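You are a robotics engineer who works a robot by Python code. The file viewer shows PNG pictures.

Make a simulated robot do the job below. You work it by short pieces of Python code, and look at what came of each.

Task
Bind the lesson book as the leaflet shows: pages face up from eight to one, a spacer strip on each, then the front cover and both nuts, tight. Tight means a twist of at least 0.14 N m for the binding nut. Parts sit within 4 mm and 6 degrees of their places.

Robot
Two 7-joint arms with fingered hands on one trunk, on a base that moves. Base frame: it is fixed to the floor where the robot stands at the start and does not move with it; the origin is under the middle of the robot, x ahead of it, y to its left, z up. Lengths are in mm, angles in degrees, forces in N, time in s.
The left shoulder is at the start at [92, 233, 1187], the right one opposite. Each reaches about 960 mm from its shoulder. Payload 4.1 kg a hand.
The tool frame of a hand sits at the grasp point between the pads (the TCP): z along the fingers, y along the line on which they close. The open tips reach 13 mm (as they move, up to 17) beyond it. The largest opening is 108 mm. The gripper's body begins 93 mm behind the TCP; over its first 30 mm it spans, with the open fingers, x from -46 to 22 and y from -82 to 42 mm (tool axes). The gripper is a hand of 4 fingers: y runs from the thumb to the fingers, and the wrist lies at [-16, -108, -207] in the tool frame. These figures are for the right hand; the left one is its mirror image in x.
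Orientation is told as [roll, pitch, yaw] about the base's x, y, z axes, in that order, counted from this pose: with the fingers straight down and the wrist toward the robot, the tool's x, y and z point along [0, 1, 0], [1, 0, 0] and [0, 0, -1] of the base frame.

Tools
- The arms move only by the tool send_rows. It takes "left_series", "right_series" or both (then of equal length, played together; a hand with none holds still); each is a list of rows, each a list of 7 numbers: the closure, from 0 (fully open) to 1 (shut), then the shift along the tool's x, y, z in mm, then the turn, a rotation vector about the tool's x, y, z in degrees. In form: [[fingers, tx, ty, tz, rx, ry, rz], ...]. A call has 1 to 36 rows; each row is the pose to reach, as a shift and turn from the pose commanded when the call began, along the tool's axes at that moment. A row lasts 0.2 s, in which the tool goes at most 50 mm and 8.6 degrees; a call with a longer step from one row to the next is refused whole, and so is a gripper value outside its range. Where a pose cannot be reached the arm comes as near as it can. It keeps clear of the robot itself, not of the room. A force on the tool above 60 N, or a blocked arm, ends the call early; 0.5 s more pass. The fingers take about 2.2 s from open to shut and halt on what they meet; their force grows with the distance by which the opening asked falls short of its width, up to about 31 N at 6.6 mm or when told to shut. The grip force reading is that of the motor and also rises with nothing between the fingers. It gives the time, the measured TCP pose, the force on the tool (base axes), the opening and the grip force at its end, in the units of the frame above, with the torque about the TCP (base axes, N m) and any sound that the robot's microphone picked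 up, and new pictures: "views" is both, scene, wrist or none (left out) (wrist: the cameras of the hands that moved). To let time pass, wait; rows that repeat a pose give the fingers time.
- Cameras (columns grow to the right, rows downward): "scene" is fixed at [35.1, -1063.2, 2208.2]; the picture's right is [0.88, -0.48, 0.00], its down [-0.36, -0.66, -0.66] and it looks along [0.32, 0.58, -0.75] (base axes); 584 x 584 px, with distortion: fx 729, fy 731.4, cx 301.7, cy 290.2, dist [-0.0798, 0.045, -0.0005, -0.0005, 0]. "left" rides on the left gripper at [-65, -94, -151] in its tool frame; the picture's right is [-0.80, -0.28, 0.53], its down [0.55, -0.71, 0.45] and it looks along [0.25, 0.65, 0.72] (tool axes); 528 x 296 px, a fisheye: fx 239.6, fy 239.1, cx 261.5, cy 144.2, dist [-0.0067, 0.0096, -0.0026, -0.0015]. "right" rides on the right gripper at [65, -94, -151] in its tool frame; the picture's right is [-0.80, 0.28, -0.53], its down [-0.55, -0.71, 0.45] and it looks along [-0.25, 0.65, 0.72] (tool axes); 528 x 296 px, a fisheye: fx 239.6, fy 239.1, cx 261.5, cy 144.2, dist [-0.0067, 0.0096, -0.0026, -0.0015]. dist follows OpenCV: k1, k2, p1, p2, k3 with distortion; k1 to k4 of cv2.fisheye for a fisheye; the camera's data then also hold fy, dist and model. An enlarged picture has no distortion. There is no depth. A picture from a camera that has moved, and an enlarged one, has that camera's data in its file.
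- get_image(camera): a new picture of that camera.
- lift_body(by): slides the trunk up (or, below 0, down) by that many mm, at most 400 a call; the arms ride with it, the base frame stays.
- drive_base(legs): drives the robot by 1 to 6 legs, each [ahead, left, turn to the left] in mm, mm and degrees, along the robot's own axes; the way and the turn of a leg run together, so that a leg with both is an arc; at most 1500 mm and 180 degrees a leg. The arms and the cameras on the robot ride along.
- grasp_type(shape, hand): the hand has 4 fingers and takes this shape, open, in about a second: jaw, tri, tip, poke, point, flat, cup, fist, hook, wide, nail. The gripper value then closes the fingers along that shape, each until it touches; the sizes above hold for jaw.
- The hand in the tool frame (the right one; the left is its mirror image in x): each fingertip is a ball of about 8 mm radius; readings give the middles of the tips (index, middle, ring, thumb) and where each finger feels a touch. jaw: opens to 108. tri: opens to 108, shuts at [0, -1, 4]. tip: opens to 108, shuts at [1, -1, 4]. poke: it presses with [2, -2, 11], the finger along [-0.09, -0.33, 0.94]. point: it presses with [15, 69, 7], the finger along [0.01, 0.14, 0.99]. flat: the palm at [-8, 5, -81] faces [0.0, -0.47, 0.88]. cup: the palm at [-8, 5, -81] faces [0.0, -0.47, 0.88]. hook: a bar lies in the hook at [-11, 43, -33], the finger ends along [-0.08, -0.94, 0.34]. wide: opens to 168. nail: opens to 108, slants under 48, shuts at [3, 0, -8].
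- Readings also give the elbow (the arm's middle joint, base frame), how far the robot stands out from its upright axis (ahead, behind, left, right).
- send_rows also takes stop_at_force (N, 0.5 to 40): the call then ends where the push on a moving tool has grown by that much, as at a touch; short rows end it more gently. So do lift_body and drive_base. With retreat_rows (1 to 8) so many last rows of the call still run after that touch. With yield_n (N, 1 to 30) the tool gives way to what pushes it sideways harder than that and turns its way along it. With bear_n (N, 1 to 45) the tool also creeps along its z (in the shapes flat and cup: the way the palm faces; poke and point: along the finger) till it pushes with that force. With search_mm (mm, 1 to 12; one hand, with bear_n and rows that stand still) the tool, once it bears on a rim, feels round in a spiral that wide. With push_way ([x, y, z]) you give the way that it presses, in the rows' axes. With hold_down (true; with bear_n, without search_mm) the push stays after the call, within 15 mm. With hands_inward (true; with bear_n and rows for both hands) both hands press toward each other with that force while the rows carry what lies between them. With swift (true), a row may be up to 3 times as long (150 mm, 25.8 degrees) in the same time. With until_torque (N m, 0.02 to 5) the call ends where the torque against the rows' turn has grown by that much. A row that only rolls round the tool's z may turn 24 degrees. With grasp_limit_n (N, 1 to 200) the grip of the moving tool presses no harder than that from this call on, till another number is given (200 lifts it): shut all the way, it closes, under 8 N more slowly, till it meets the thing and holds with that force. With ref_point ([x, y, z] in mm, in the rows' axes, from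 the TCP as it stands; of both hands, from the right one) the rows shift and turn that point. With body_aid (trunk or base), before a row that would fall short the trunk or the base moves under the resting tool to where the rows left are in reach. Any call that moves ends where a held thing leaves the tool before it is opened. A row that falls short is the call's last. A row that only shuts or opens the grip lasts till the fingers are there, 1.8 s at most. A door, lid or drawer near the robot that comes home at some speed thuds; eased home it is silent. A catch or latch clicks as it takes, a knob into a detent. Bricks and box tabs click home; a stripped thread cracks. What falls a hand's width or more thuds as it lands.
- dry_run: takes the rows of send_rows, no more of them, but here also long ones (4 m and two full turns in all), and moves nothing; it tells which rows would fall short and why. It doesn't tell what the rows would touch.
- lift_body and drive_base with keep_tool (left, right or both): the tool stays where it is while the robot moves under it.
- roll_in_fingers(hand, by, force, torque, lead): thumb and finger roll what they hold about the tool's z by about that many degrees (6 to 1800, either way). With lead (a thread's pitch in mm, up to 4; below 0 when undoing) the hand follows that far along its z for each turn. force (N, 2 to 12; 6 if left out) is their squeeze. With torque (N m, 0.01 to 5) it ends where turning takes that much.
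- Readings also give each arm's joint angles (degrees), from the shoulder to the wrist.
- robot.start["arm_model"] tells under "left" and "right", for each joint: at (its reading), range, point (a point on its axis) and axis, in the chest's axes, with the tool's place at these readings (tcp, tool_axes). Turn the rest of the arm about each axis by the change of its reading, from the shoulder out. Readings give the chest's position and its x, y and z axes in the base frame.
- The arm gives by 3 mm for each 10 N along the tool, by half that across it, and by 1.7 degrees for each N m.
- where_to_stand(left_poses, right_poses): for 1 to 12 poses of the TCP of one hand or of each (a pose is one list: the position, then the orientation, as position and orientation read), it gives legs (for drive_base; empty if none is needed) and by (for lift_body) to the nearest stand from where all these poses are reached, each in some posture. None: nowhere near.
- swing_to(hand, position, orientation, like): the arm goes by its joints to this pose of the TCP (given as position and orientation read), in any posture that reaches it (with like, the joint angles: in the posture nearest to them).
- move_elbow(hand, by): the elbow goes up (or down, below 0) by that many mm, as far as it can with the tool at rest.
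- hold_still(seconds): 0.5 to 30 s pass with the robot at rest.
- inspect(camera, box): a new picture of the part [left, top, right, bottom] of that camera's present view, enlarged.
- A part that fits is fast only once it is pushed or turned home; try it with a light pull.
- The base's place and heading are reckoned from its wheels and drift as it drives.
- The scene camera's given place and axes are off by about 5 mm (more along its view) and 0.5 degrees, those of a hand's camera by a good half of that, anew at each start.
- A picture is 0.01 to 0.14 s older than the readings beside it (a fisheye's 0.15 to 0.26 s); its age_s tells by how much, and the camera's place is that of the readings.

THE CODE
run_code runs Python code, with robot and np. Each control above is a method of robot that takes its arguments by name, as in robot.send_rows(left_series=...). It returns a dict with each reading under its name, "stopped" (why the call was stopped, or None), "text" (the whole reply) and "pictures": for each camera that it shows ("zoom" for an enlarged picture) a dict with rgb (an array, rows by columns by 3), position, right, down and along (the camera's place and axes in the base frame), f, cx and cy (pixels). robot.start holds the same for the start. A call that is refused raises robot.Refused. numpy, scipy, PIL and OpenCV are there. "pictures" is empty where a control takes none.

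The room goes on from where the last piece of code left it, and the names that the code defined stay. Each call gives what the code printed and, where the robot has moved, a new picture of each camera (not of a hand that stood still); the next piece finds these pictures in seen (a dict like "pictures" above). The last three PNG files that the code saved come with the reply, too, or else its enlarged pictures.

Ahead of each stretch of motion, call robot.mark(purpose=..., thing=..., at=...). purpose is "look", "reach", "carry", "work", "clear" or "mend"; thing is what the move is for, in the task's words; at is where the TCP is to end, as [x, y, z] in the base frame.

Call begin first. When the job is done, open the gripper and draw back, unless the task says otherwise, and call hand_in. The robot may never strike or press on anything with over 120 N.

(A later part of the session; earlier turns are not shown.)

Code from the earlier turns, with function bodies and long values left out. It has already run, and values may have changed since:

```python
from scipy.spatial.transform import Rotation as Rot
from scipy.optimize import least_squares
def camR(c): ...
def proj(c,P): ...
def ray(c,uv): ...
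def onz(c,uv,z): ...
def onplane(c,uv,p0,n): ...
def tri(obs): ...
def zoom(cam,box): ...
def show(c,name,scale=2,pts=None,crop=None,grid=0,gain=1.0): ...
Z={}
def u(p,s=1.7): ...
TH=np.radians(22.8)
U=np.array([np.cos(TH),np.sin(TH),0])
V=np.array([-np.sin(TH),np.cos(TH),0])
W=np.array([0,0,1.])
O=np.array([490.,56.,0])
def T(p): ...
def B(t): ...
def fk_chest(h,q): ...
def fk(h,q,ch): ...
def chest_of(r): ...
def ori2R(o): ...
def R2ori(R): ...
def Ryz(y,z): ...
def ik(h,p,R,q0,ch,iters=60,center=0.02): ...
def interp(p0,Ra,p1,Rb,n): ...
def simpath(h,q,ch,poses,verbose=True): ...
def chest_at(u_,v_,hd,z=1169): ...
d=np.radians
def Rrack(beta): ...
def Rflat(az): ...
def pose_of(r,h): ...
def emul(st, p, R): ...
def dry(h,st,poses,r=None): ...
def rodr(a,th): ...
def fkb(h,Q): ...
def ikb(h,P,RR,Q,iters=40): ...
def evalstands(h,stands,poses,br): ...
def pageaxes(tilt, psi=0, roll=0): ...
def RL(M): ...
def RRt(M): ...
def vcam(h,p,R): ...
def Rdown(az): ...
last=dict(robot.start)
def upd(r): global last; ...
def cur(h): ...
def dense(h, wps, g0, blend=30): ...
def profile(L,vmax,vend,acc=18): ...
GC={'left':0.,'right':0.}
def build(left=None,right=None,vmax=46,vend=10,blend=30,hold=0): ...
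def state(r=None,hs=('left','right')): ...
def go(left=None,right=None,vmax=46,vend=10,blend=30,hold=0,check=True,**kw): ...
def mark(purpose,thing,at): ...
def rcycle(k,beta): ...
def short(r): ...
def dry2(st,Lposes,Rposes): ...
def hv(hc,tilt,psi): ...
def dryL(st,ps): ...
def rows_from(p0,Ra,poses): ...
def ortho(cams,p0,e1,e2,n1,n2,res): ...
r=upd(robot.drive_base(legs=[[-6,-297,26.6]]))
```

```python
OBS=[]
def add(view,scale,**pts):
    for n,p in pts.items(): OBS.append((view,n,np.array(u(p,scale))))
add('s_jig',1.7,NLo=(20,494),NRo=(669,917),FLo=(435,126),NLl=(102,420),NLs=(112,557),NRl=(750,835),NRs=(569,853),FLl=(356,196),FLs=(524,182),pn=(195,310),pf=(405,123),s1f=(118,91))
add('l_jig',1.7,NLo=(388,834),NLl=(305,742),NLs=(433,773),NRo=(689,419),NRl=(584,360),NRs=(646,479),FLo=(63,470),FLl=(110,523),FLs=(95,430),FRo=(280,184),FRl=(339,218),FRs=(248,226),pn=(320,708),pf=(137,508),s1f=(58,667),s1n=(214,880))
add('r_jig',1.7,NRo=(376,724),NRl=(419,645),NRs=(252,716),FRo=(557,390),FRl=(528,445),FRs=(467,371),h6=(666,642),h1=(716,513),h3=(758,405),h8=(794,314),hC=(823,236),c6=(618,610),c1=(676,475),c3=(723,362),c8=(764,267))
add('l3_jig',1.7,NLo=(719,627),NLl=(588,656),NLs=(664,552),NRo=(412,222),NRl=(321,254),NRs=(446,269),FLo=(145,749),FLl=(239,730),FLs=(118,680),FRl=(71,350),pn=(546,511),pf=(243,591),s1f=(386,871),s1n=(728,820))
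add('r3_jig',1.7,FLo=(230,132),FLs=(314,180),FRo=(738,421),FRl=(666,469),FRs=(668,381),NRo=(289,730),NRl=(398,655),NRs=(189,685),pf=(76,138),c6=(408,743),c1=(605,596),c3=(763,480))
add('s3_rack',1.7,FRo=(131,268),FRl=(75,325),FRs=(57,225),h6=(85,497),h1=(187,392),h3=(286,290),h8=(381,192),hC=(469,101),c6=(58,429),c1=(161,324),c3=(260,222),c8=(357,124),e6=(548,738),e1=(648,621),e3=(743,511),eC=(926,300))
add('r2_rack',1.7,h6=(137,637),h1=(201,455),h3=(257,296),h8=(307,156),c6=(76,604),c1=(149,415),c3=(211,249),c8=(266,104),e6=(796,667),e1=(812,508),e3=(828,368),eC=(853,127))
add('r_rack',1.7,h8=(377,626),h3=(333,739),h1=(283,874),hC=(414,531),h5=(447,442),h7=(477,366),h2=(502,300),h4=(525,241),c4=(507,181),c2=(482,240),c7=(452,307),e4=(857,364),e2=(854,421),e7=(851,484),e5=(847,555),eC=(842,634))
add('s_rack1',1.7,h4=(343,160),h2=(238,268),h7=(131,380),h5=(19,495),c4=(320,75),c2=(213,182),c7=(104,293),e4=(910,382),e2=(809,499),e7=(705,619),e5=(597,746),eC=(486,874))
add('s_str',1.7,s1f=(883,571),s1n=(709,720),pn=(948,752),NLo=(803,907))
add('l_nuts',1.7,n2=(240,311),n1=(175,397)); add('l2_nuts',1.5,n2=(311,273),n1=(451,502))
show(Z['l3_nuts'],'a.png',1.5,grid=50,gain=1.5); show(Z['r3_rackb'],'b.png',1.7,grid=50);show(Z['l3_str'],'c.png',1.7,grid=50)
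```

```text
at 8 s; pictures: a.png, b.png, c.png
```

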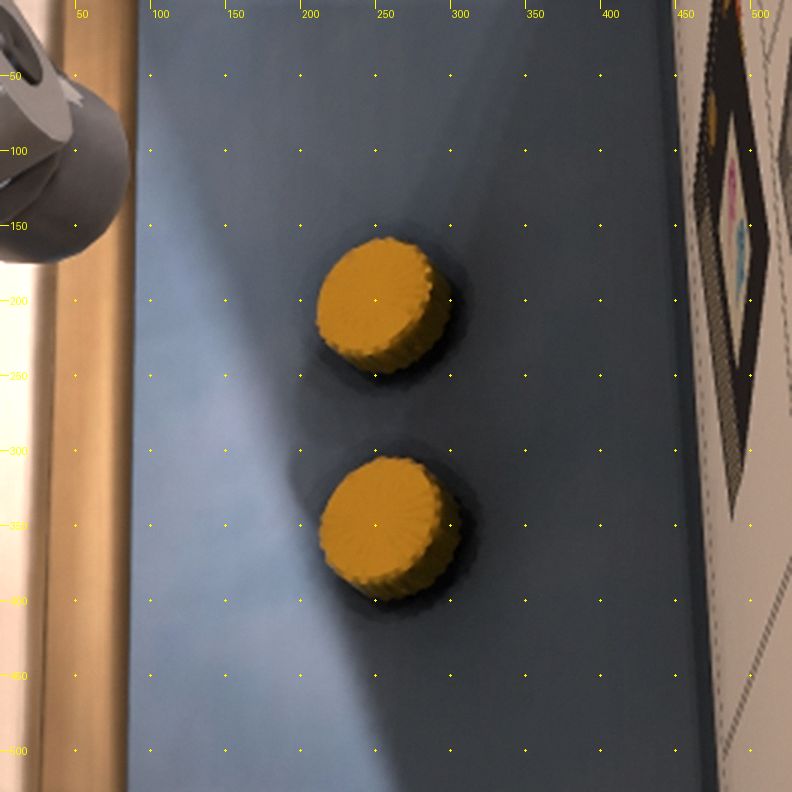

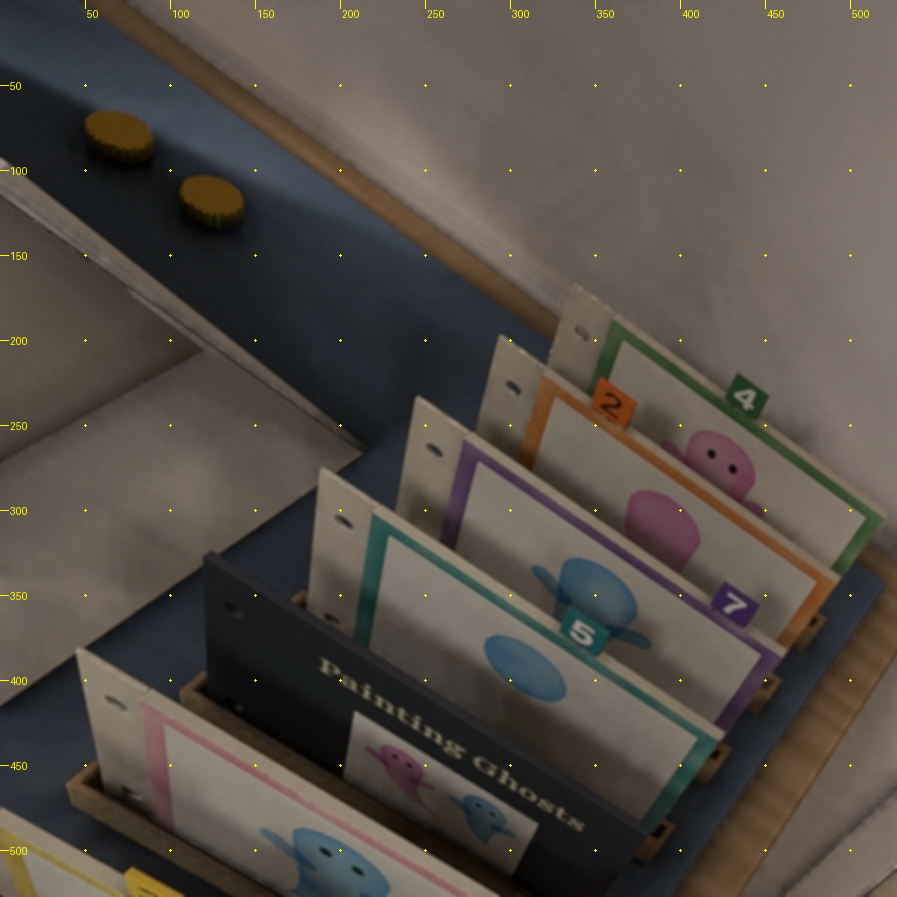

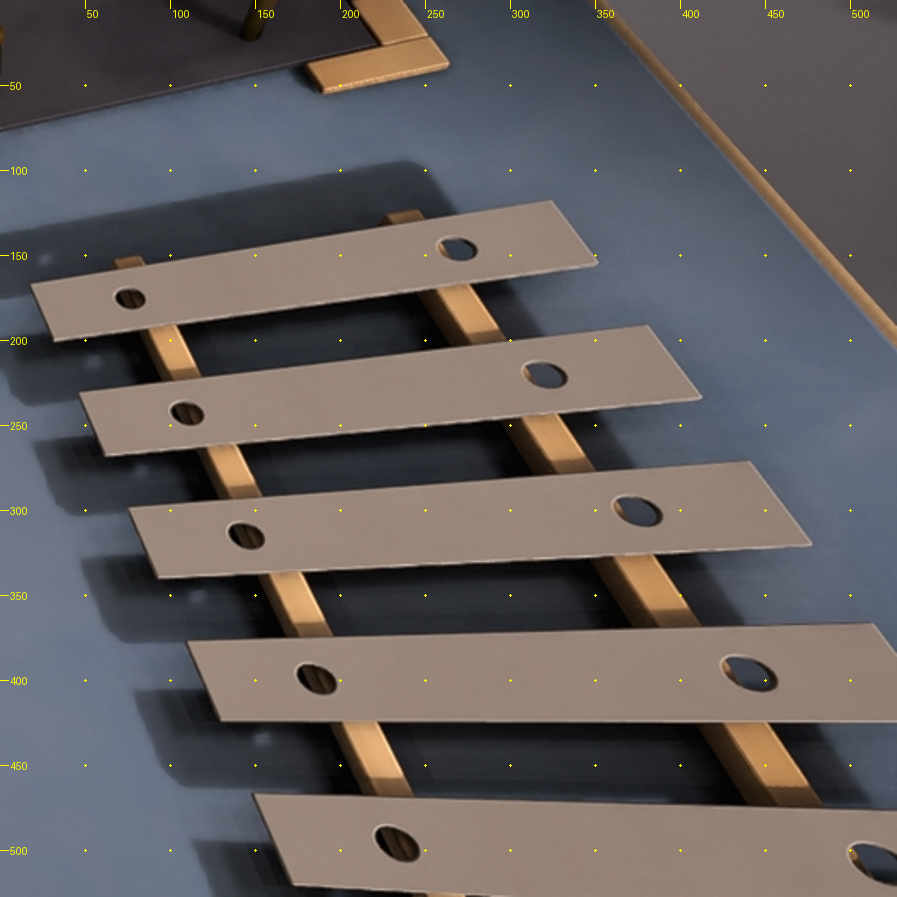

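```python
add('l3_nuts',1.5,n2=(375,294),n1=(380,521))
add('r3_rackb',1.7,n1=(119,132),n2=(212,196),h4=(582,332),h2=(513,388),h7=(434,450),h5=(344,521),hC=(233,607),h8=(115,703),c4=(577,286),c2=(500,335),c7=(417,396),c8=(78,648),e4=(884,516),e2=(837,577),e7=(784,651),e5=(723,736))
add('l3_str',1.7,s1f=(130,298),s1n=(457,248),s2f=(187,413),s2n=(545,374),s3f=(246,535),s3n=(637,510),s4f=(316,678),s4n=(749,672),s5f=(397,843),NLo=(449,63),NLl=(324,91))
add('s_str',1.7,s2f=(791,515),s2n=(616,661),s3f=(706,462),s3n=(531,605),s4f=(619,408),s4n=(443,549),s5f=(533,355))
def kind(view): return {'s':'scene','l':'left','r':'right'}[view[0]]
PRE={'l_jig','r_jig','r_rack','l_nuts','l2_nuts','r2_rack'}
def posekey(v): return kind(v)+str(np.round(Z[v]['position'],1))
def applyc(c,dt,dr,pre=None,dp=None):
    c=dict(c); R=camR(c); p=np.array(c['position'],float)+R.T@dt; R=Rot.from_rotvec(np.radians(dr)).as_matrix()@R
    if dp is not None: p=p+dp[:3]; R=R@Rot.from_rotvec(np.radians(dp[3:])).as_matrix().T
    if pre is not None:
        Q=Rot.from_euler('z',pre[2],degrees=True).as_matrix(); p=Q@p+[pre[0],pre[1],0]; R=R@Q.T
    c['position']=p; c['right'],c['down'],c['along']=R; return c
def bundle(verbose=True):
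    global CAL,LM,PREX,DPS
    names=sorted({n for v,n,p in OBS}); views=sorted({v for v,n,p in OBS}); pk=sorted({posekey(v) for v in views if kind(v)!='scene'})
    X0=[tri([(Z[v],p) for v,m,p in OBS if m==n])[0] if sum(m==n for v,m,p in OBS)>1 else None for n in names]
    names=[n for n,x in zip(names,X0) if x is not None]; X0=np.array([x for x in X0 if x is not None]); ix={n:i for i,n in enumerate(names)}
    byv={v:([ix[n] for vv,n,p in OBS if vv==v and n in ix],np.array([p for vv,n,p in OBS if vv==v and n in ix])) for v in views}
    sig=np.r_[[8,8,10,.6,.6,.6],[2,2,2,.25,.25,.25]*2,[8,8,.6],[.5,.5,.5,.07,.07,.07]*len(pk)]; n0=len(sig)
    flat=[ix[n] for n in names if n[:2] in('NL','NR','FL','FR')]; st=[ix[n] for n in names if n[0]=='s']
    def res(x,parts=False):
        cal={'scene':x[0:6],'left':x[6:12],'right':x[12:18]}; X=x[n0:].reshape(-1,3); out=[]
        for v in views:
            k=kind(v); dp=None if k=='scene' else x[21+6*pk.index(posekey(v)):][:6]
            c=applyc(Z[v],cal[k][:3],cal[k][3:],x[18:21] if v in PRE else None,dp)
            out.append((proj(c,X[byv[v][0]])-byv[v][1]).ravel()/0.9)
        if parts: return out
        out+=[x[:n0]/sig,(X[flat,2]-X[flat,2].mean())/0.15,(X[st,2]-X[st,2].mean())/0.15]
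        return np.concatenate(out)
    s=least_squares(res,np.r_[np.zeros(n0),X0.ravel()],loss='soft_l1'); x=s.x
    CAL={'scene':x[0:6],'left':x[6:12],'right':x[12:18]}; PREX=x[18:21]; LM={n:x[n0:].reshape(-1,3)[i] for n,i in ix.items()}
    DPS={k:x[21+6*i:][:6] for i,k in enumerate(pk)}
    cov=np.linalg.inv(s.jac.T@s.jac); sd=np.sqrt(np.diag(cov))
    if verbose:
        print(CAL,PREX); print('sd',sd[:21])
        print({v:round(float(np.sqrt((o**2).mean())),2) for v,o in zip(views,res(x,True))})
        for n in names: print(n,T(LM[n]),sd[n0+3*ix[n]:][:3])
def cc(c,k): return applyc(c,CAL[k][:3],CAL[k][3:])
bundle()
```

```text
{'scene': array([-0.4 , -3.5 ,  2.16,  0.16, -0.12,  0.47]), 'left': array([ 0.72, -0.87,  4.06,  0.23, -0.22, -0.18]), 'right': array([ 1.39, -0.41, -0.66, -0.3 , -0.31, -0.19])} [ 0.98 -0.28  0.27]
sd [4.32 3.82 5.61 0.13 0.13 0.16 1.52 1.54 1.99 0.13 0.16 0.16 1.87 1.66 1.76 0.16 0.13 0.15 0.88 1.2  0.08]
{'l2_nuts': 0.23, 'l3_jig': 0.49, 'l3_nuts': 0.47, 'l3_str': 0.14, 'l_jig': 0.57, 'l_nuts': 0.6, 'r2_rack': 0.24, 'r3_jig': 0.38, 'r3_rackb': 0.67, 'r_jig': 0.33, 'r_rack': 0.44, 's3_rack': 0.32, 's_jig': 0.43, 's_rack1': 0.31, 's_str': 0.28}
FLl [ 51.7   29.28 807.44] [1.35 1.25 2.53]
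FLo [ 82.85  29.62 807.49] [1.32 1.22 2.53]
FLs [ 83.03  -1.63 807.47] [1.3  1.22 2.53]
FRl [  53.8  -180.48  807.46] [1.39 1.25 2.53]
FRo [  85.33 -180.1   807.47] [1.37 1.24 2.53]
FRs [  84.69 -148.66  807.46] [1.34 1.21 2.53]
NLl [-46.11  28.4  807.46] [1.53 1.38 2.53]
NLo [-77.31  27.62 807.48] [1.6  1.44 2.53]
NLs [-77.28  -3.35 807.44] [1.6  1.45 2.53]
NRl [ -43.59 -181.97  807.47] [1.54 1.4  2.53]
NRo [ -74.82 -182.38  807.46] [1.59 1.46 2.53]
NRs [ -75.23 -151.36  807.45] [1.58 1.43 2.53]
c1 [ -11.16 -261.71  934.63] [1.39 1.5  2.39]
c2 [ 300.87 -257.77  933.74] [1.86 1.96 3.13]
c3 [  40.75 -260.87  934.45] [1.34 1.48 2.48]
c4 [ 353.69 -257.29  932.71] [2.21 2.17 3.35]
c6 [ -62.82 -262.24  934.55] [1.48 1.56 2.33]
c7 [ 250.06 -257.73  932.45] [1.68 1.83 3.01]
c8 [  93.07 -260.17  933.82] [1.31 1.46 2.54]
e1 [ -10.21 -440.38  935.18] [1.8  1.84 2.56]
e2 [ 304.32 -436.26  930.93] [2.06 1.85 2.97]
e3 [  41.16 -439.91  935.25] [1.77 1.79 2.6 ]
e4 [ 356.25 -435.74  930.41] [2.16 1.89 3.05]
e5 [ 198.51 -438.27  932.87] [1.77 1.73 2.71]
e6 [ -62.6  -441.29  935.42] [1.82 1.9  2.48]
e7 [ 251.3  -437.27  932.42] [1.86 1.75 2.79]
eC [ 146.57 -438.63  933.19] [1.73 1.71 2.55]
h1 [ -11.8  -273.19  910.59] [1.55 1.63 2.85]
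h2 [ 300.76 -269.05  908.75] [1.93 1.99 3.26]
h3 [  40.5  -272.36  910.08] [1.62 1.64 2.97]
h4 [ 353.22 -268.25  908.19] [2.1  2.1  3.36]
h5 [ 197.25 -270.08  908.39] [1.55 1.7  2.94]
h6 [ -63.68 -273.7   910.86] [1.58 1.68 2.75]
h7 [ 248.44 -269.99  909.38] [1.75 1.85 3.15]
h8 [  92.01 -271.93  910.2 ] [1.35 1.45 2.56]
hC [ 141.84 -271.14  910.32] [1.43 1.58 2.77]
n1 [358.36 -22.21 816.51] [1.23 1.13 2.83]
n2 [358.04 -71.57 817.7 ] [1.23 1.12 2.82]
pf [ 43.14   1.85 861.4 ] [1.3  1.22 2.47]
pn [-36.57   0.99 861.57] [1.46 1.32 2.43]
s1f [ 32.    94.39 819.61] [1.41 1.29 2.55]
s1n [-47.78  93.45 819.59] [1.58 1.42 2.55]
s2f [ 31.36 133.99 819.59] [1.47 1.38 2.56]
s2n [-48.46 133.06 819.6 ] [1.64 1.49 2.55]
s3f [ 31.12 171.14 819.59] [1.52 1.43 2.56]
s3n [-48.56 170.25 819.61] [1.69 1.53 2.55]
s4f [ 30.72 209.55 819.6 ] [1.57 1.49 2.56]
s4n [-49.1  208.63 819.62] [1.75 1.59 2.56]
s5f [ 30.24 248.07 819.61] [1.64 1.56 2.56]
at 8 s; pictures: none, as the robot has not moved
```

```python
def reframe():
    global TH,U,V,O
    a1=np.arctan2(*(LM['FLo']+LM['FRo']-LM['NLo']-LM['NRo'])[[1,0]]); a2=np.arctan2(*(LM['NLo']+LM['FLo']-LM['NRo']-LM['FRo'])[[1,0]])-np.pi/2; a3=np.arctan2(*(LM['c4']-LM['c6'])[[1,0]]); a4=np.arctan2(*(LM['pf']-LM['pn'])[[1,0]])
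    print(np.degrees([a1,a2,a3,a4])); TH=(a1+a2+a3+a4)/4
    U=np.array([np.cos(TH),np.sin(TH),0]); V=np.array([-np.sin(TH),np.cos(TH),0]); O=(LM['pf']+LM['pn'])/2*[1,1,0]
reframe()
for k in '6138C5724': print(k,[np.round(T(LM[p+k]),1) for p in 'che' if p+k in LM])
print([(n,np.round(T(LM[n]),1)) for n in ['pn','pf','s1n','s1f','s2n','s3n','s4n','n1','n2']])
ZT=804.5
s=cc(Z['s_stand'],'scene')
for n,p in [('plate NL',(51,452)),('rib L foot',(177,512)),('rib L back',(388,342)),('rib R back',(738,548)),('plate FR',(858,616))]: print(n,T(onz(s,u(p),ZT+2)))
pr=onz(s,u((858,616)),ZT+2); print('panel TR',T(onplane(s,u((726,414)),pr,V)))
s=cc(Z['s_str'],'scene')
SH=[((883,571),(709,720)),((791,515),(616,661)),((706,462),(531,605)),((619,408),(443,549)),((533,355),(357,494)),((449,303),(272,440)),((366,252),(189,386)),((284,201),(107,334))]
for f_,n_ in SH: print(T(onz(s,u(f_),819.6)),T(onz(s,u(n_),819.6)))
for p in [(631,754),(680,785),(960,543),(912,513)]: print('corner',T(onz(s,u(p),819.6)))
print('rail',T(onz(s,u((753,769)),ZT)),T(onz(s,u((904,638)),ZT)),'edge',T(onz(s,u((620,991)),ZT)))
```

```text
[23.57 23.48 23.48 23.41]
6 [array([ -69.3, -262.9,  934.6]), array([ -70.3, -274.3,  910.9]), array([ -71.2, -441.9,  935.4])]
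1 [array([ -17.6, -262.9,  934.6]), array([ -18.4, -274.4,  910.6]), array([ -18.8, -441.6,  935.2])]
3 [array([  34.3, -262.7,  934.4]), array([  33.9, -274.2,  910.1]), array([  32.6, -441.7,  935.3])]
8 [array([  86.6, -262.6,  933.8]), array([  85.4, -274.4,  910.2])]
C [array([ 135.3, -274.2,  910.3]), array([ 138. , -441.7,  933.2])]
5 [array([ 190.7, -273.8,  908.4]), array([ 190. , -442. ,  932.9])]
7 [array([ 243.7, -262.1,  932.5]), array([ 241.9, -274.3,  909.4]), array([ 242.8, -441.6,  932.4])]
2 [array([ 294.5, -262.7,  933.7]), array([ 294.2, -274. ,  908.7]), array([ 295.8, -441.3,  930.9])]
4 [array([ 347.3, -262.9,  932.7]), array([ 346.7, -273.8,  908.2]), array([ 347.7, -441.4,  930.4])]
[('pn', array([-39.9,   0. , 861.6])), ('pf', array([ 39.9,  -0. , 861.4])), ('s1n', array([-50. ,  92.6, 819.6])), ('s1f', array([ 29.8,  92.6, 819.6])), ('s2n', array([-50.2, 132.2, 819.6])), ('s3n', array([-49.8, 169.4, 819.6])), ('s4n', array([-49.9, 207.8, 819.6])), ('n1', array([354.8, -27.9, 816.5])), ('n2', array([353.9, -77.2, 817.7]))]
plate NL [109.74 208.8  806.5 ]
rib L foot [118.25 123.94 806.5 ]
rib L back [294.31 119.42 806.5 ]
rib R back [ 286.1  -130.32  806.5 ]
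plate FR [ 285.04 -209.06  806.5 ]
panel TR [ 138.86 -209.06 1065.9 ]
[ 29.76  92.88 819.6 ] [-50.18  92.89 819.6 ]
[ 29.58 132.03 819.6 ] [-50.28 132.27 819.6 ]
[ 29.83 169.17 819.6 ] [-49.75 169.48 819.6 ]
[ 30.   207.72 819.6 ] [-49.79 208.05 819.6 ]
[ 30.06 246.33 819.6 ] [-49.75 246.46 819.6 ]
[ 30.18 284.72 819.6 ] [-49.83 284.92 819.6 ]
[ 30.18 323.14 819.6 ] [-49.5  323.51 819.6 ]
[ 30.39 361.91 819.6 ] [-49.6  361.81 819.6 ]
corner [-75.23 102.08 819.6 ]
corner [-75.04  81.68 819.6 ]
corner [ 53.92  81.91 819.6 ]
corner [ 54.19 102.52 819.6 ]
rail [-47.65  78.56 804.5 ] [ 22.17  78.57 804.5 ] edge [-137.11   49.74  804.5 ]
at 8 s; pictures: none, as the robot has not moved
```

```python
PU={k:-70.7+52.15*i for i,k in enumerate('6138C5724')}
SV=[92.8,132.1,169.4,207.9,246.4,284.8,323.3,361.8]
PTOP=934.0; PV=-274.3
def Rdown(az): return Ryz(U*np.cos(d(az))+V*np.sin(d(az)),-W)
Rstrip=Rdown(-90)
def handcloud(h,p,R,op=30):
    sx=1 if h=='right' else -1; pts=[]
    for x in(-43,-10,17):
        for y,z in[(op/2+8,4),(op/2+14,-22),(44+op/6,-55),(36,-95),(34,-125)]: pts.append((x*sx if z<-30 else {-43:-28,-10:-10,17:9}[x]*sx,y,z,9))
    for y,z,r_ in[(-op/2-8,3,9),(-op/2-16,-25,12),(-45,-60,18),(-55,-100,28)]: pts.append((-3*sx,y,z,r_))
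    pts+=[(65*sx,-94,-151,28),(-16*sx,-108,-207,62),(-12*sx,-30,-130,48)]
    pts=np.array(pts,float); return pts[:,:3]@R.T+p,pts[:,3]
def envcloud():
    E={}
    E['panel']=[(139+(290-139)*t,v_,1066+(806-1066)*t) for t in np.linspace(0,1,30) for v_ in np.linspace(-210,210,43)]
    E['rib']=[(118+(176-118)*t+s_*((290-118)*(1-t)),v_,806+200*t) for t in np.linspace(0,1,20) for s_ in np.linspace(0,1,10) for v_ in(-127,124)]
    E['table']=[(u_,v_,ZT) for u_ in np.arange(-137,440,10) for v_ in np.arange(-480,410,10)]
    for k in PU: E['p'+k]=[(PU[k],v_,z_) for v_ in np.linspace(-442,-263,19) for z_ in(830,860,890,910,934,948)]
    E['posts']=[(u_,0,z_) for u_ in(-40,40) for z_ in(820,840,861)]
    E['strips']=[(u_,v_,819) for u_ in np.linspace(-74,54,9) for v_ in SV]
    return {k:np.array([B(x) for x in v]) for k,v in E.items()}
from scipy.spatial import cKDTree
ENV={k:cKDTree(v) for k,v in envcloud().items()}
def clear(h,poses,op=30,skip=(),thr=35):
    out={}
    for p,R in poses:
        c,r_=handcloud(h,p,R,op)
        for k,t in ENV.items():
            if k not in skip: out[k]=min(out.get(k,1e9),(t.query(c)[0]-r_).min())
    return {k:round(v) for k,v in out.items() if v<thr}
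def pathposes(h,wps,blend=30):
    at,L=dense(h,wps,GC[h],blend); return [at(s_)[1:] for s_ in np.linspace(0,L,40)]
# page frame: origin between the holes, columns a,b,n
AR,AL,BG=85.,128.,50.
Mh=pageaxes(35,-25); Oh=B([-25,-215,1040])-85*Mh[:,0]
def Lgrip(Op,M,back=0): return Op+AL*M[:,0]-(BG+back)*M[:,1],RL(M)
def Rgrip(Op,M,back=0): return Op+AR*M[:,0]+(BG+back)*M[:,1],RRt(M)
def rackpose(k): return B([PU[k],PV,PTOP-64]),pageaxes(90)
print('L hand',T(Lgrip(Oh,Mh)[0]),clear('left',[Lgrip(Oh,Mh)],thr=60)); print('R hand',T(Rgrip(Oh,Mh)[0]),clear('right',[Rgrip(Oh,Mh,b_) for b_ in(0,25,50)],thr=60))
gL=1-30/108; gR=1-20/108
wl=[(0.3,B([40,60,1130]),RL(pageaxes(-40,-70))),(0.6,B([-60,-110,1060]),RL(pageaxes(10,-40))),(gL,)+Lgrip(Oh,Mh)]
wl=[(0.35,B([30,30,1120]),Rot.from_rotvec(Rot.from_matrix(RL(Mh)@cur('left')[1].T).as_rotvec()*0.4).as_matrix()@cur('left')[1]),(gL,)+Lgrip(Oh,Mh)]
wr=[(0.6,)+Rgrip(*rackpose('8'),170),(gR,)+Rgrip(*rackpose('8'),65)]
print(clear('left',pathposes('left',wl),op=80,thr=60),clear('right',pathposes('right',wr),thr=60))
rows=build(wl,wr); print(len(rows['left_series']),robot.dry_run(**rows)['text'])
q,_=simpath('left',last['left_joint angles'],chest_of(last),[('',w[1],w[2]) for w in wl])
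```

```text
L hand [ -80.29 -236.66 1011.32] {'p6': 26}
R hand [  12.12 -232.31 1068.68] {'panel': 50}
{'panel': 24, 'p6': 3, 'p1': 36} {'p3': 36, 'p8': 31, 'pC': 35}
23 every row is in reach
left fingertips at the last pose, as now bent (base frame): [[551.0, -183.0, 963.0], [550.0, -202.0, 963.0], [547.0, -219.0, 960.0], [479.0, -197.0, 1062.0]]
right fingertips at the last pose, as now bent (base frame): [[764.0, -203.0, 982.0], [773.0, -220.0, 982.0], [780.0, -236.0, 986.0], [659.0, -266.0, 984.0]]
         [ 65  61 -68 143  40 -79 -18] err 0.0 elb [-191  369 1265] wr [-121   37 1299]
         [  47   17 -108  108  -52  -88  -74] err 8.1 elb [-185  156 1033] wr [-297 -153  981]
at 8 s; pictures: scene
```

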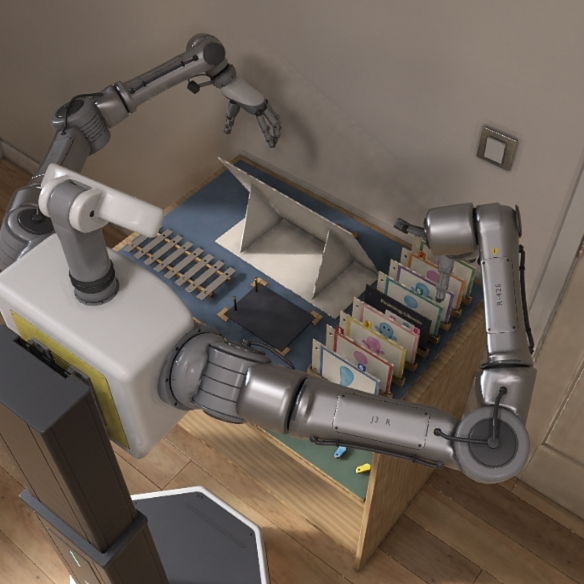

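```python
Oh=B([-28,-200,1052])-85*Mh[:,0]
def mixR(Ra,Rb,t): return Rot.from_rotvec(Rot.from_matrix(Rb@Ra.T).as_rotvec()*t).as_matrix()@Ra
wl=[(0.5,B([60,-10,1150]),mixR(cur('left')[1],RL(Mh),0.4)),(gL,)+Lgrip(Oh,Mh)]
print(clear('left',pathposes('left',wl),op=50,thr=60),clear('right',[Rgrip(Oh,Mh,b_) for b_ in(0,25,50)],thr=60))
mark('reach','page 8',wr[-1][1])
r=go(wl,wr,views='both')
print(T(last['left_elbow']),T(last['right_elbow']),last['left_fingertips'],last['right_fingertips'])
```

```text
{'panel': 41, 'p6': 31} {'panel': 44}
t 13.8 rows 23 stopped None []
left T [ -83.3 -221.7 1022.6] ori [179.8, 54.8, -1.7] F [-0.2, -0.6, -0.3] tq [0.01, -0.01, -0.02] open 32.4 grip 0.1 q [  63   14 -123  113  -41 -104  -61]
right T [  84.3 -356.1  987.3] ori [0.1, 0.3, 23.4] F [0.3, -0.2, 0.2] tq [0.0, 0.0, 0.0] open 19.6 grip 0.0 q [  42   57  -37  111 -137   80 -127]
[-120.27  118.13 1110.6 ] [-204.23 -655.28 1164.  ] [[-7.8, 21.3, 4.0], [10.2, 23.0, 3.6], [26.9, 24.0, -0.1], [1.0, -23.9, 2.8]] [[9.3, 16.9, 4.3], [-10.7, 16.9, 4.2], [-27.0, 18.3, 0.5], [-1.0, -17.9, 3.2]]
at 14 s; pictures: scene, right, left
```

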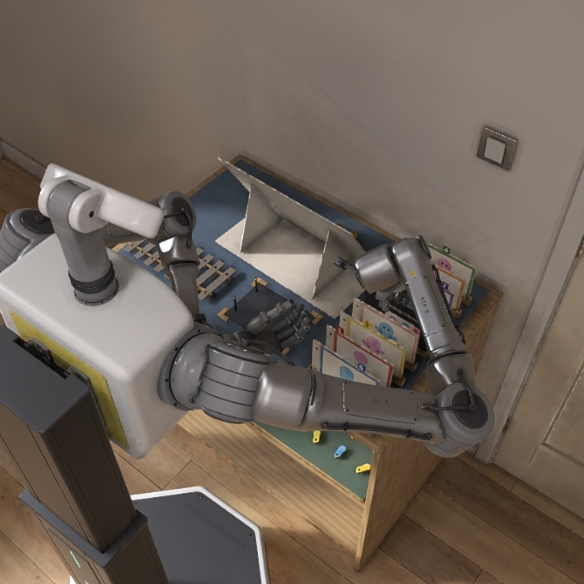

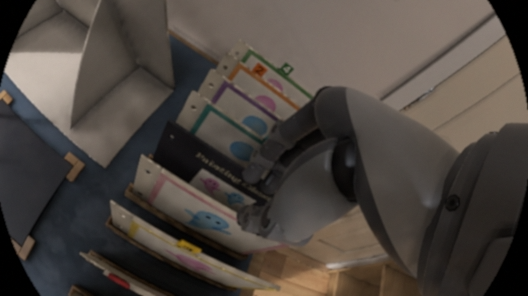

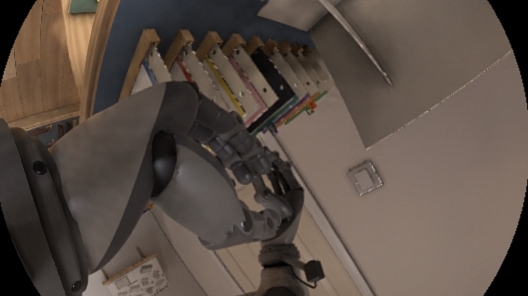

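```python
Z['r4_rack']=zoom('right',[75,110,235,280])
Z['r4_rackb']=zoom('right',[180,30,300,150])
Z['l4_rack']=zoom('left',[130,15,260,130])
Z['l4_rackb']=zoom('left',[230,25,340,135])
Z['s4_hand']=zoom('scene',[230,275,330,375])
c=cc(Z['r4_rack'],'right'); show(c,'a.png',1.7,grid=50,pts=proj(c,[LM[n] for n in['h8','c8','h3','c3','c1','hC','h5']]),gain=1.3)
c=cc(Z['l4_rack'],'left'); show(c,'b.png',1.7,grid=50,pts=proj(c,[LM[n] for n in['h8','c8','h3','c3','c1','h1','c6','h6']]),gain=1.3)
c=cc(Z['s4_hand'],'scene'); p,R=cur('left'); show(c,'c.png',1.5,grid=50,pts=proj(c,np.array(last['left_fingertips'])@R.T+p),gain=1.5)
```

```text
at 14 s; pictures: a.png, b.png, c.png
```

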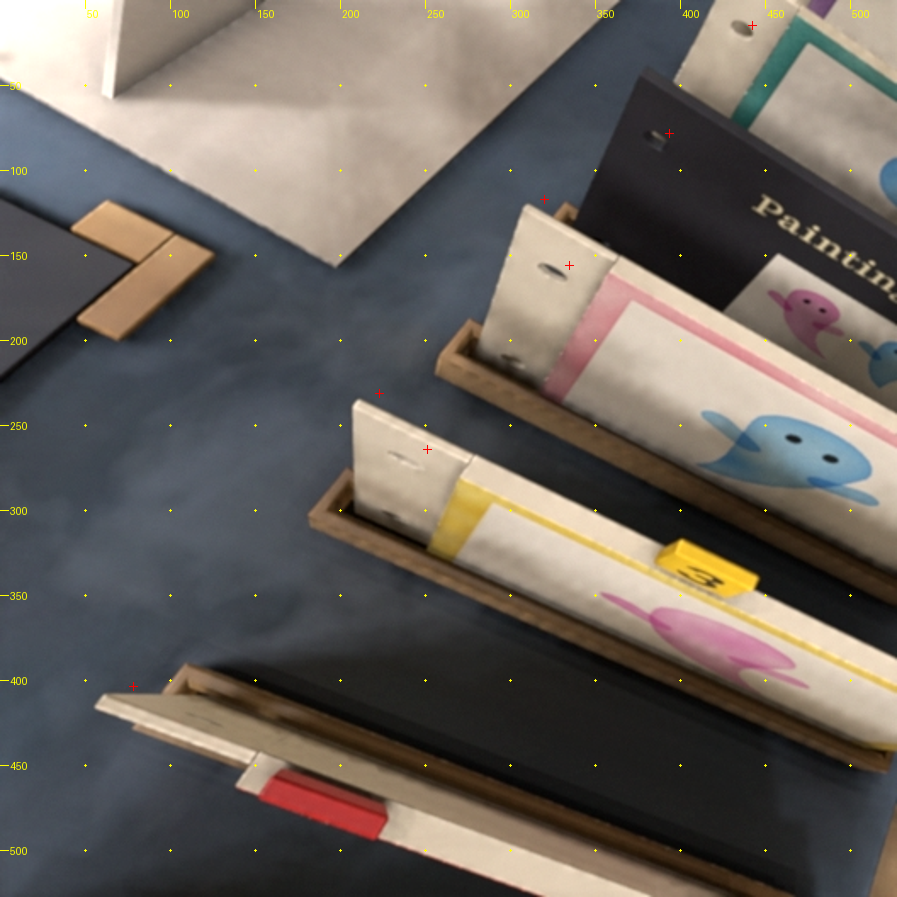

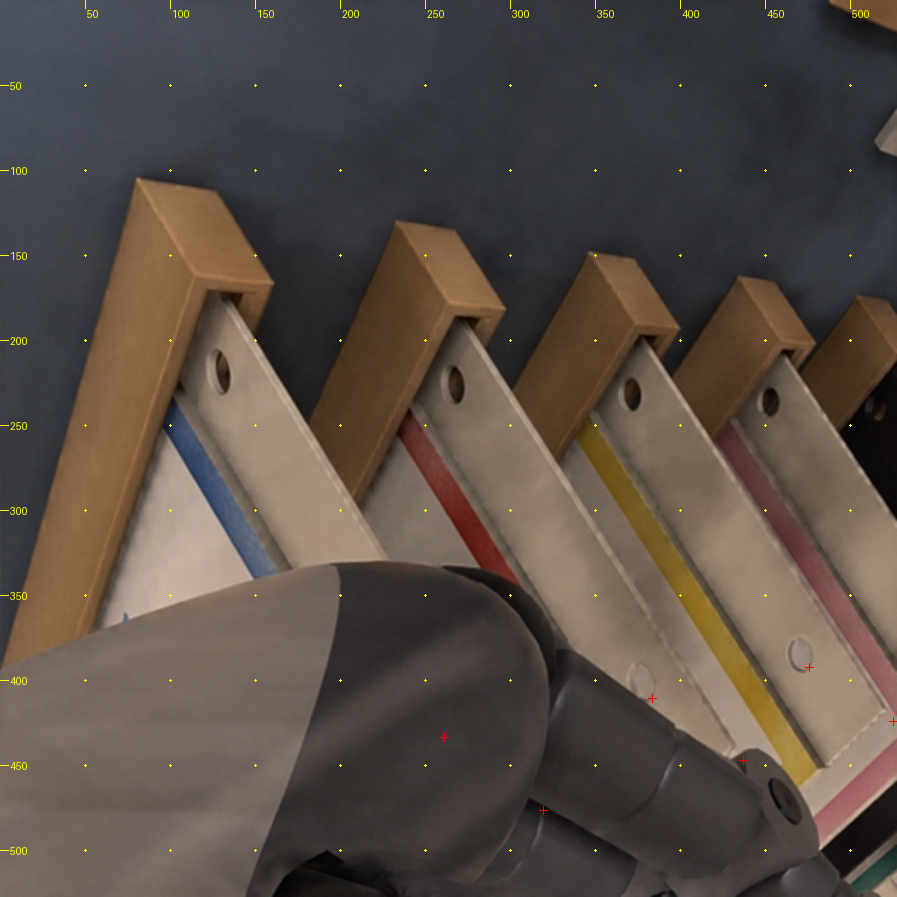

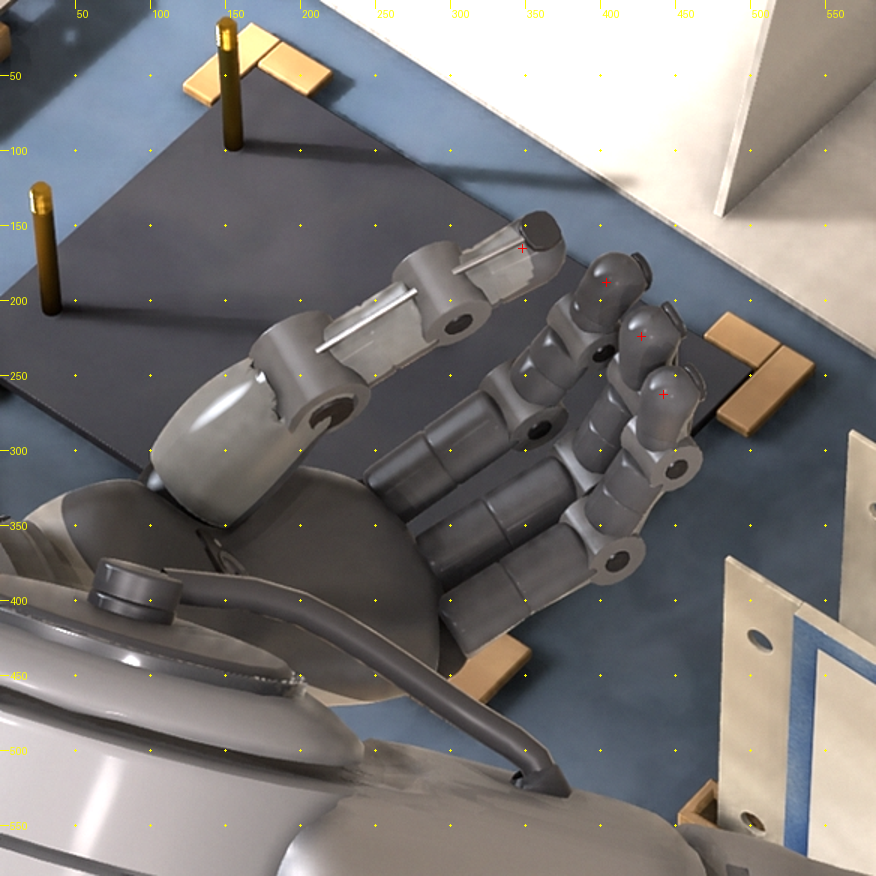

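```python
add('r4_rack',1.7,FRo=(215,256),FRl=(119,340),FRs=(106,200),h8=(553,270),c8=(524,205),h3=(406,458),c3=(355,401),c1=(99,703),hC=(655,137),h5=(742,27))
add('l4_rack',1.7,h3=(800,654),h1=(641,680),c3=(888,711))
c=cc(Z['s4_hand'],'scene'); p,R=cur('left')
for n,q_,x in [('tip',(666,393),27),('DIP',(677,468),36),('PIP',(617,560),37),('MCP',(467,655),37),('thIP',(458,322),9),('thMP',(330,413),9)]:
    print(n,R.T@(onplane(c,u(q_,1.5),p+R[:,0]*x,R[:,0])-p))
c=cc(Z['r4_rackb'],'right'); show(c,'a.png',1.7,grid=50,pts=proj(c,[LM[n] for n in['h7','c7','h2','c2','c4','h4','hC','h5']]),gain=1.3)
c=cc(Z['l4_rackb'],'left'); show(c,'b.png',1.7,grid=50,pts=proj(c,[LM[n] for n in['h8','c8','h7','c7','h2','c2','c4','h4','hC','h5']]),gain=1.3)
```

```text
tip [27.   24.    0.57]
DIP [ 36.    38.24 -11.14]
PIP [ 37.    49.67 -39.77]
MCP [ 37.    37.51 -81.79]
thIP [  9.   -29.94 -18.92]
thMP [  9.   -36.92 -55.9 ]
at 14 s; pictures: a.png, b.png
```

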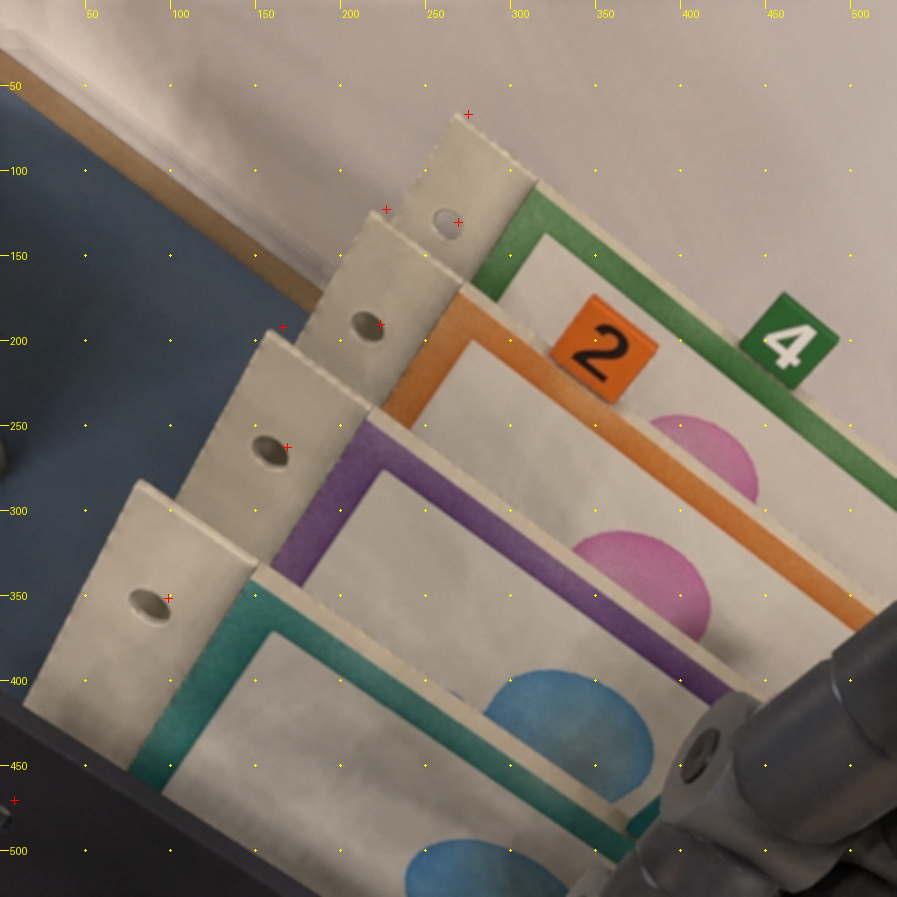

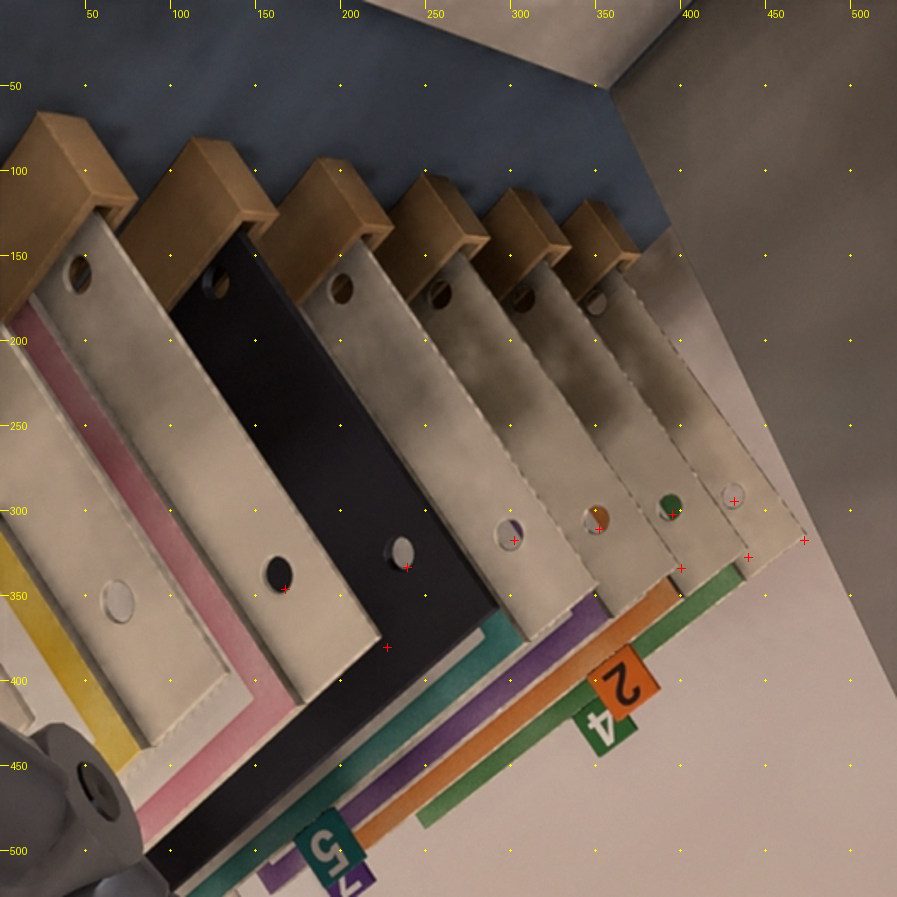

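```python
add('r4_rackb',1.7,h5=(149,606),h7=(270,451),h2=(368,326),h4=(448,224),c7=(269,331),c2=(374,212),c4=(457,114))
add('l4_rackb',1.7,h3=(118,600),h8=(278,574),hC=(399,554),h5=(510,535),h7=(596,520),h2=(670,508),h4=(733,496),c3=(228,670),c8=(380,637),c7=(678,564),c2=(746,549),c4=(806,536))
bundle(); reframe()
for k in '6138C5724': print(k,[np.round(T(LM[p+k]),1) for p in 'che' if p+k in LM])
print([(n,np.round(T(LM[n]),1)) for n in ['pn','pf','s1n','s1f','s2n','s3n','s4n','n1','n2']]); state()
```

```text
{'scene': array([ 1.25, -1.09,  0.72,  0.12, -0.04,  0.58]), 'left': array([ 2.3 , -0.5 ,  4.14,  0.3 , -0.16, -0.05]), 'right': array([ 2.58, -0.08,  1.06, -0.38, -0.2 , -0.07])} [0.03 0.93 0.21]
sd [3.88 3.28 4.21 0.11 0.12 0.09 0.93 0.94 1.43 0.11 0.12 0.13 1.4  1.03 1.36 0.1  0.12 0.1  1.   1.09 0.07]
{'l2_nuts': 0.25, 'l3_jig': 0.49, 'l3_nuts': 0.46, 'l3_str': 0.14, 'l4_rack': 0.88, 'l4_rackb': 0.45, 'l_jig': 0.58, 'l_nuts': 0.55, 'r2_rack': 0.24, 'r3_jig': 0.44, 'r3_rackb': 0.79, 'r4_rack': 0.49, 'r4_rackb': 0.39, 'r_jig': 0.35, 'r_rack': 0.51, 's3_rack': 0.35, 's_jig': 0.43, 's_rack1': 0.34, 's_str': 0.29}
FLl [ 47.29  27.57 806.09] [1.17 0.84 0.96]
FLo [ 78.42  27.68 806.15] [1.18 0.83 0.96]
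FLs [ 78.33  -3.61 806.12] [1.16 0.82 0.96]
FRl [  47.36 -182.49  806.1 ] [1.21 0.74 0.95]
FRo [  78.84 -182.5   806.11] [1.23 0.76 0.96]
FRs [  78.65 -150.77  806.11] [1.21 0.73 0.96]
NLl [-50.64  27.6  806.11] [1.24 0.87 0.96]
NLo [-81.87  27.11 806.12] [1.27 0.89 0.96]
NLs [-82.14  -3.88 806.08] [1.27 0.92 0.96]
NRl [ -50.13 -182.94  806.11] [1.26 0.85 0.96]
NRo [ -81.39 -183.04  806.1 ] [1.27 0.89 0.96]
NRs [ -81.51 -151.97  806.1 ] [1.26 0.87 0.96]
c1 [ -18.03 -262.86  932.65] [1.23 0.91 0.95]
c2 [ 294.2  -262.25  932.29] [1.36 0.86 0.96]
c3 [  34.31 -262.25  932.2 ] [1.22 0.83 0.78]
c4 [ 346.25 -262.25  932.24] [1.46 0.92 1.02]
c6 [ -69.78 -262.82  932.45] [1.26 1.01 1.08]
c7 [ 242.49 -262.06  931.96] [1.29 0.82 0.89]
c8 [  86.15 -262.3   932.41] [1.23 0.8  0.78]
e1 [ -18.91 -441.84  933.36] [1.55 1.17 1.49]
e2 [ 295.82 -440.82  929.56] [1.94 1.29 1.8 ]
e3 [  32.54 -441.85  933.45] [1.58 1.14 1.51]
e4 [ 347.79 -440.81  929.04] [2.01 1.31 1.84]
e5 [ 189.96 -441.82  931.39] [1.65 1.12 1.5 ]
e6 [ -71.4  -442.25  933.58] [1.51 1.2  1.4 ]
e7 [ 242.75 -441.32  931.03] [1.74 1.15 1.57]
eC [ 137.98 -441.63  931.6 ] [1.59 1.07 1.3 ]
h1 [ -18.22 -274.07  907.27] [1.27 0.91 0.85]
h2 [ 293.54 -273.55  907.85] [1.37 0.86 0.99]
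h3 [  33.76 -273.92  907.49] [1.24 0.84 0.78]
h4 [ 345.83 -273.36  907.47] [1.45 0.91 1.05]
h5 [ 189.59 -273.64  907.68] [1.27 0.81 0.88]
h6 [ -70.79 -274.29  908.81] [1.34 1.12 1.71]
h7 [ 241.74 -273.67  907.61] [1.31 0.83 0.93]
h8 [  85.65 -273.9   907.68] [1.23 0.82 0.8 ]
hC [ 135.29 -273.68  907.94] [1.25 0.83 0.84]
n1 [353.68 -26.84 814.97] [1.24 0.83 1.19]
n2 [352.87 -76.23 816.17] [1.26 0.78 1.15]
pf [ 38.46   0.23 860.14] [1.14 0.79 0.99]
pn [-41.34   0.09 860.23] [1.21 0.8  0.96]
s1f [ 28.2   92.92 818.3 ] [1.17 0.85 1.03]
s1n [-51.67  92.71 818.28] [1.26 0.9  1.03]
s2f [ 27.95 132.56 818.28] [1.21 0.94 1.03]
s2n [-51.98 132.37 818.29] [1.29 0.97 1.03]
s3f [ 28.07 169.75 818.28] [1.22 0.98 1.04]
s3n [-51.72 169.6  818.3 ] [1.32 1.   1.04]
s4f [ 28.03 208.19 818.29] [1.25 1.02 1.04]
s4n [-51.9  208.03 818.3 ] [1.35 1.04 1.04]
s5f [ 27.92 246.75 818.3 ] [1.28 1.08 1.04]
[23.68 23.61 23.56 23.58]
6 [array([ -68.9, -262.8,  932.4]), array([ -69.9, -274.3,  908.8]), array([ -70.9, -442.3,  933.6])]
1 [array([ -17.2, -263. ,  932.6]), array([ -17.4, -274.2,  907.3]), array([ -18.4, -442. ,  933.4])]
3 [array([  35.2, -262.5,  932.2]), array([  34.6, -274.2,  907.5]), array([  33. , -442.1,  933.5])]
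8 [array([  87. , -262.7,  932.4]), array([  86.5, -274.2,  907.7])]
C [array([ 136.1, -274.1,  907.9]), array([ 138.5, -442.1,  931.6])]
5 [array([ 190.4, -274.2,  907.7]), array([ 190.4, -442.4,  931.4])]
7 [array([ 243.4, -262.7,  932. ]), array([ 242.6, -274.3,  907.6]), array([ 243.2, -442. ,  931. ])]
2 [array([ 295.1, -263. ,  932.3]), array([ 294.4, -274.3,  907.9]), array([ 296.3, -441.6,  929.6])]
4 [array([ 347.1, -263.2,  932.2]), array([ 346.7, -274.3,  907.5]), array([ 348.3, -441.7,  929. ])]
[('pn', array([-39.9,   0. , 860.2])), ('pf', array([ 39.9,  -0. , 860.1])), ('s1n', array([-50. ,  92.7, 818.3])), ('s1f', array([ 29.8,  92.7, 818.3])), ('s2n', array([-50.2, 132.3, 818.3])), ('s3n', array([-49.9, 169.6, 818.3])), ('s4n', array([-50. , 208. , 818.3])), ('n1', array([355.1, -27.8, 815. ])), ('n2', array([354.1, -77.2, 816.2]))]
left T [ -82.4 -221.7 1022.6] ori [179.8, 54.8, -1.7] F [-0.2, -0.6, -0.3] tq [0.01, -0.01, -0.02] open 32.4 grip 0.1 q [  63   14 -123  113  -41 -104  -61]
right T [  85.  -356.4  987.3] ori [0.1, 0.3, 23.4] F [0.3, -0.2, 0.2] tq [0.0, 0.0, 0.0] open 19.6 grip 0.0 q [  42   57  -37  111 -137   80 -127]
at 14 s; pictures: none, as the robot has not moved
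```

```python
PU={k:-70.7+52.15*i for i,k in enumerate('6138C5724')}; PTOP=932.3; ZT=803.0
SV=[92.8,132.3,169.6,208.0,246.5,284.9,323.4,361.9]
p,R=Rgrip(*rackpose('8')); mark('reach','page 8',p)
r=go(right=[(gR,p,R)],vmax=25,vend=6)
def shut(h,g=1.0,n=1,**kw):
    r=upd(robot.send_rows(**{h+'_series':[[g,0,0,0,0,0,0]]*n},**kw)); GC[h]=g
    print('t',r['time_s'],r['stopped'],[ln for ln in r['text'].split('\n') if 'sound' in ln or 'touch' in ln or 'heard' in ln or 'feel' in ln]); state(r,[h]); print(r[h+'_fingertips']); return r
if np.linalg.norm(r['right_contact_force'])<3: r=shut('right',views='both')
print(r['text'])
```

```text
t 15.2 rows 5 stopped None []
right T [  86.4 -360.1  917.4] ori [-0.1, -0.3, 23.9] F [0.0, -0.3, 0.7] tq [0.0, 0.0, -0.02] open 19.6 grip 0.1 q [  37   54  -40  108 -144   73 -127]
t 16.5 None ['right_touch: [[10.5, -0.1, 4.2], [-11.3, -0.4, 2.8], [-27.1, 0.0, 0.8], [0.7, -5.0, 2.6]]']
right T [  86.3 -359.5  917.4] ori [-0.1, -0.3, 23.9] F [-0.2, 0.3, 1.1] tq [-0.03, -0.02, 0.02] open 1.5 grip 31.0 q [  37   54  -40  108 -144   73 -127]
[[10.5, 4.9, 4.1], [-9.7, 5.8, 3.2], [-26.5, 4.8, 1.3], [1.1, -10.6, 3.2]]
time_s: 16.5
left_position: [504.4, -178.0, 1022.6]
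left_orientation: [179.8, 54.8, -1.7]
left_contact_force: [0.6, 0.2, 0.3]
left_mean force: [-0.03, 0.06, 0.02]
left_ft_torque: [0.01, -0.02, 0.01]
left_opening: 32.4
left_gripper_force: 0.1
left_shape: jaw
left_fingertips: [[-7.8, 21.3, 4.0], [10.2, 23.0, 3.6], [26.9, 24.0, -0.1], [1.0, -23.9, 2.8]]
left_joint angles: [63.4, 14.2, -123.1, 113.3, -41.0, -103.5, -61.0]
left_elbow: [335.1, 119.0, 1110.6]
right_position: [714.1, -236.7, 917.4]
right_orientation: [-0.1, -0.3, 23.9]
right_contact_force: [-0.2, 0.3, 1.1]
right_mean force: [-0.04, -0.01, 0.16]
right_ft_torque: [-0.03, -0.02, 0.02]
right_opening: 1.5
right_gripper_force: 31.0
right_shape: jaw
right_fingertips: [[10.5, 4.9, 4.1], [-9.7, 5.8, 3.2], [-26.5, 4.8, 1.3], [1.1, -10.6, 3.2]]
right_touch: [[10.5, -0.1, 4.2], [-11.3, -0.4, 2.8], [-27.1, 0.0, 0.8], [0.7, -5.0, 2.6]]
right_joint angles: [36.7, 54.4, -39.6, 107.6, -143.8, 73.3, -127.4]
right_elbow: [549.7, -620.7, 1128.8]
right joints allow a turn about the tool's z of: [320.0, -30.0]
trunk travel left (down, up): [-796.0, 144.0]
robot x, y, heading: [63.0, -291.0, 25.9]
stands out: [659.0, 289.0, 322.0, 599.0]
chest position: [67.5, -289.5, 1289.8]
chest axes: [[0.8984, 0.4391, -0.0037], [-0.4391, 0.8984, 0.0013], [0.0039, 0.0004, 1.0]]
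at 17 s; pictures: scene, right
```

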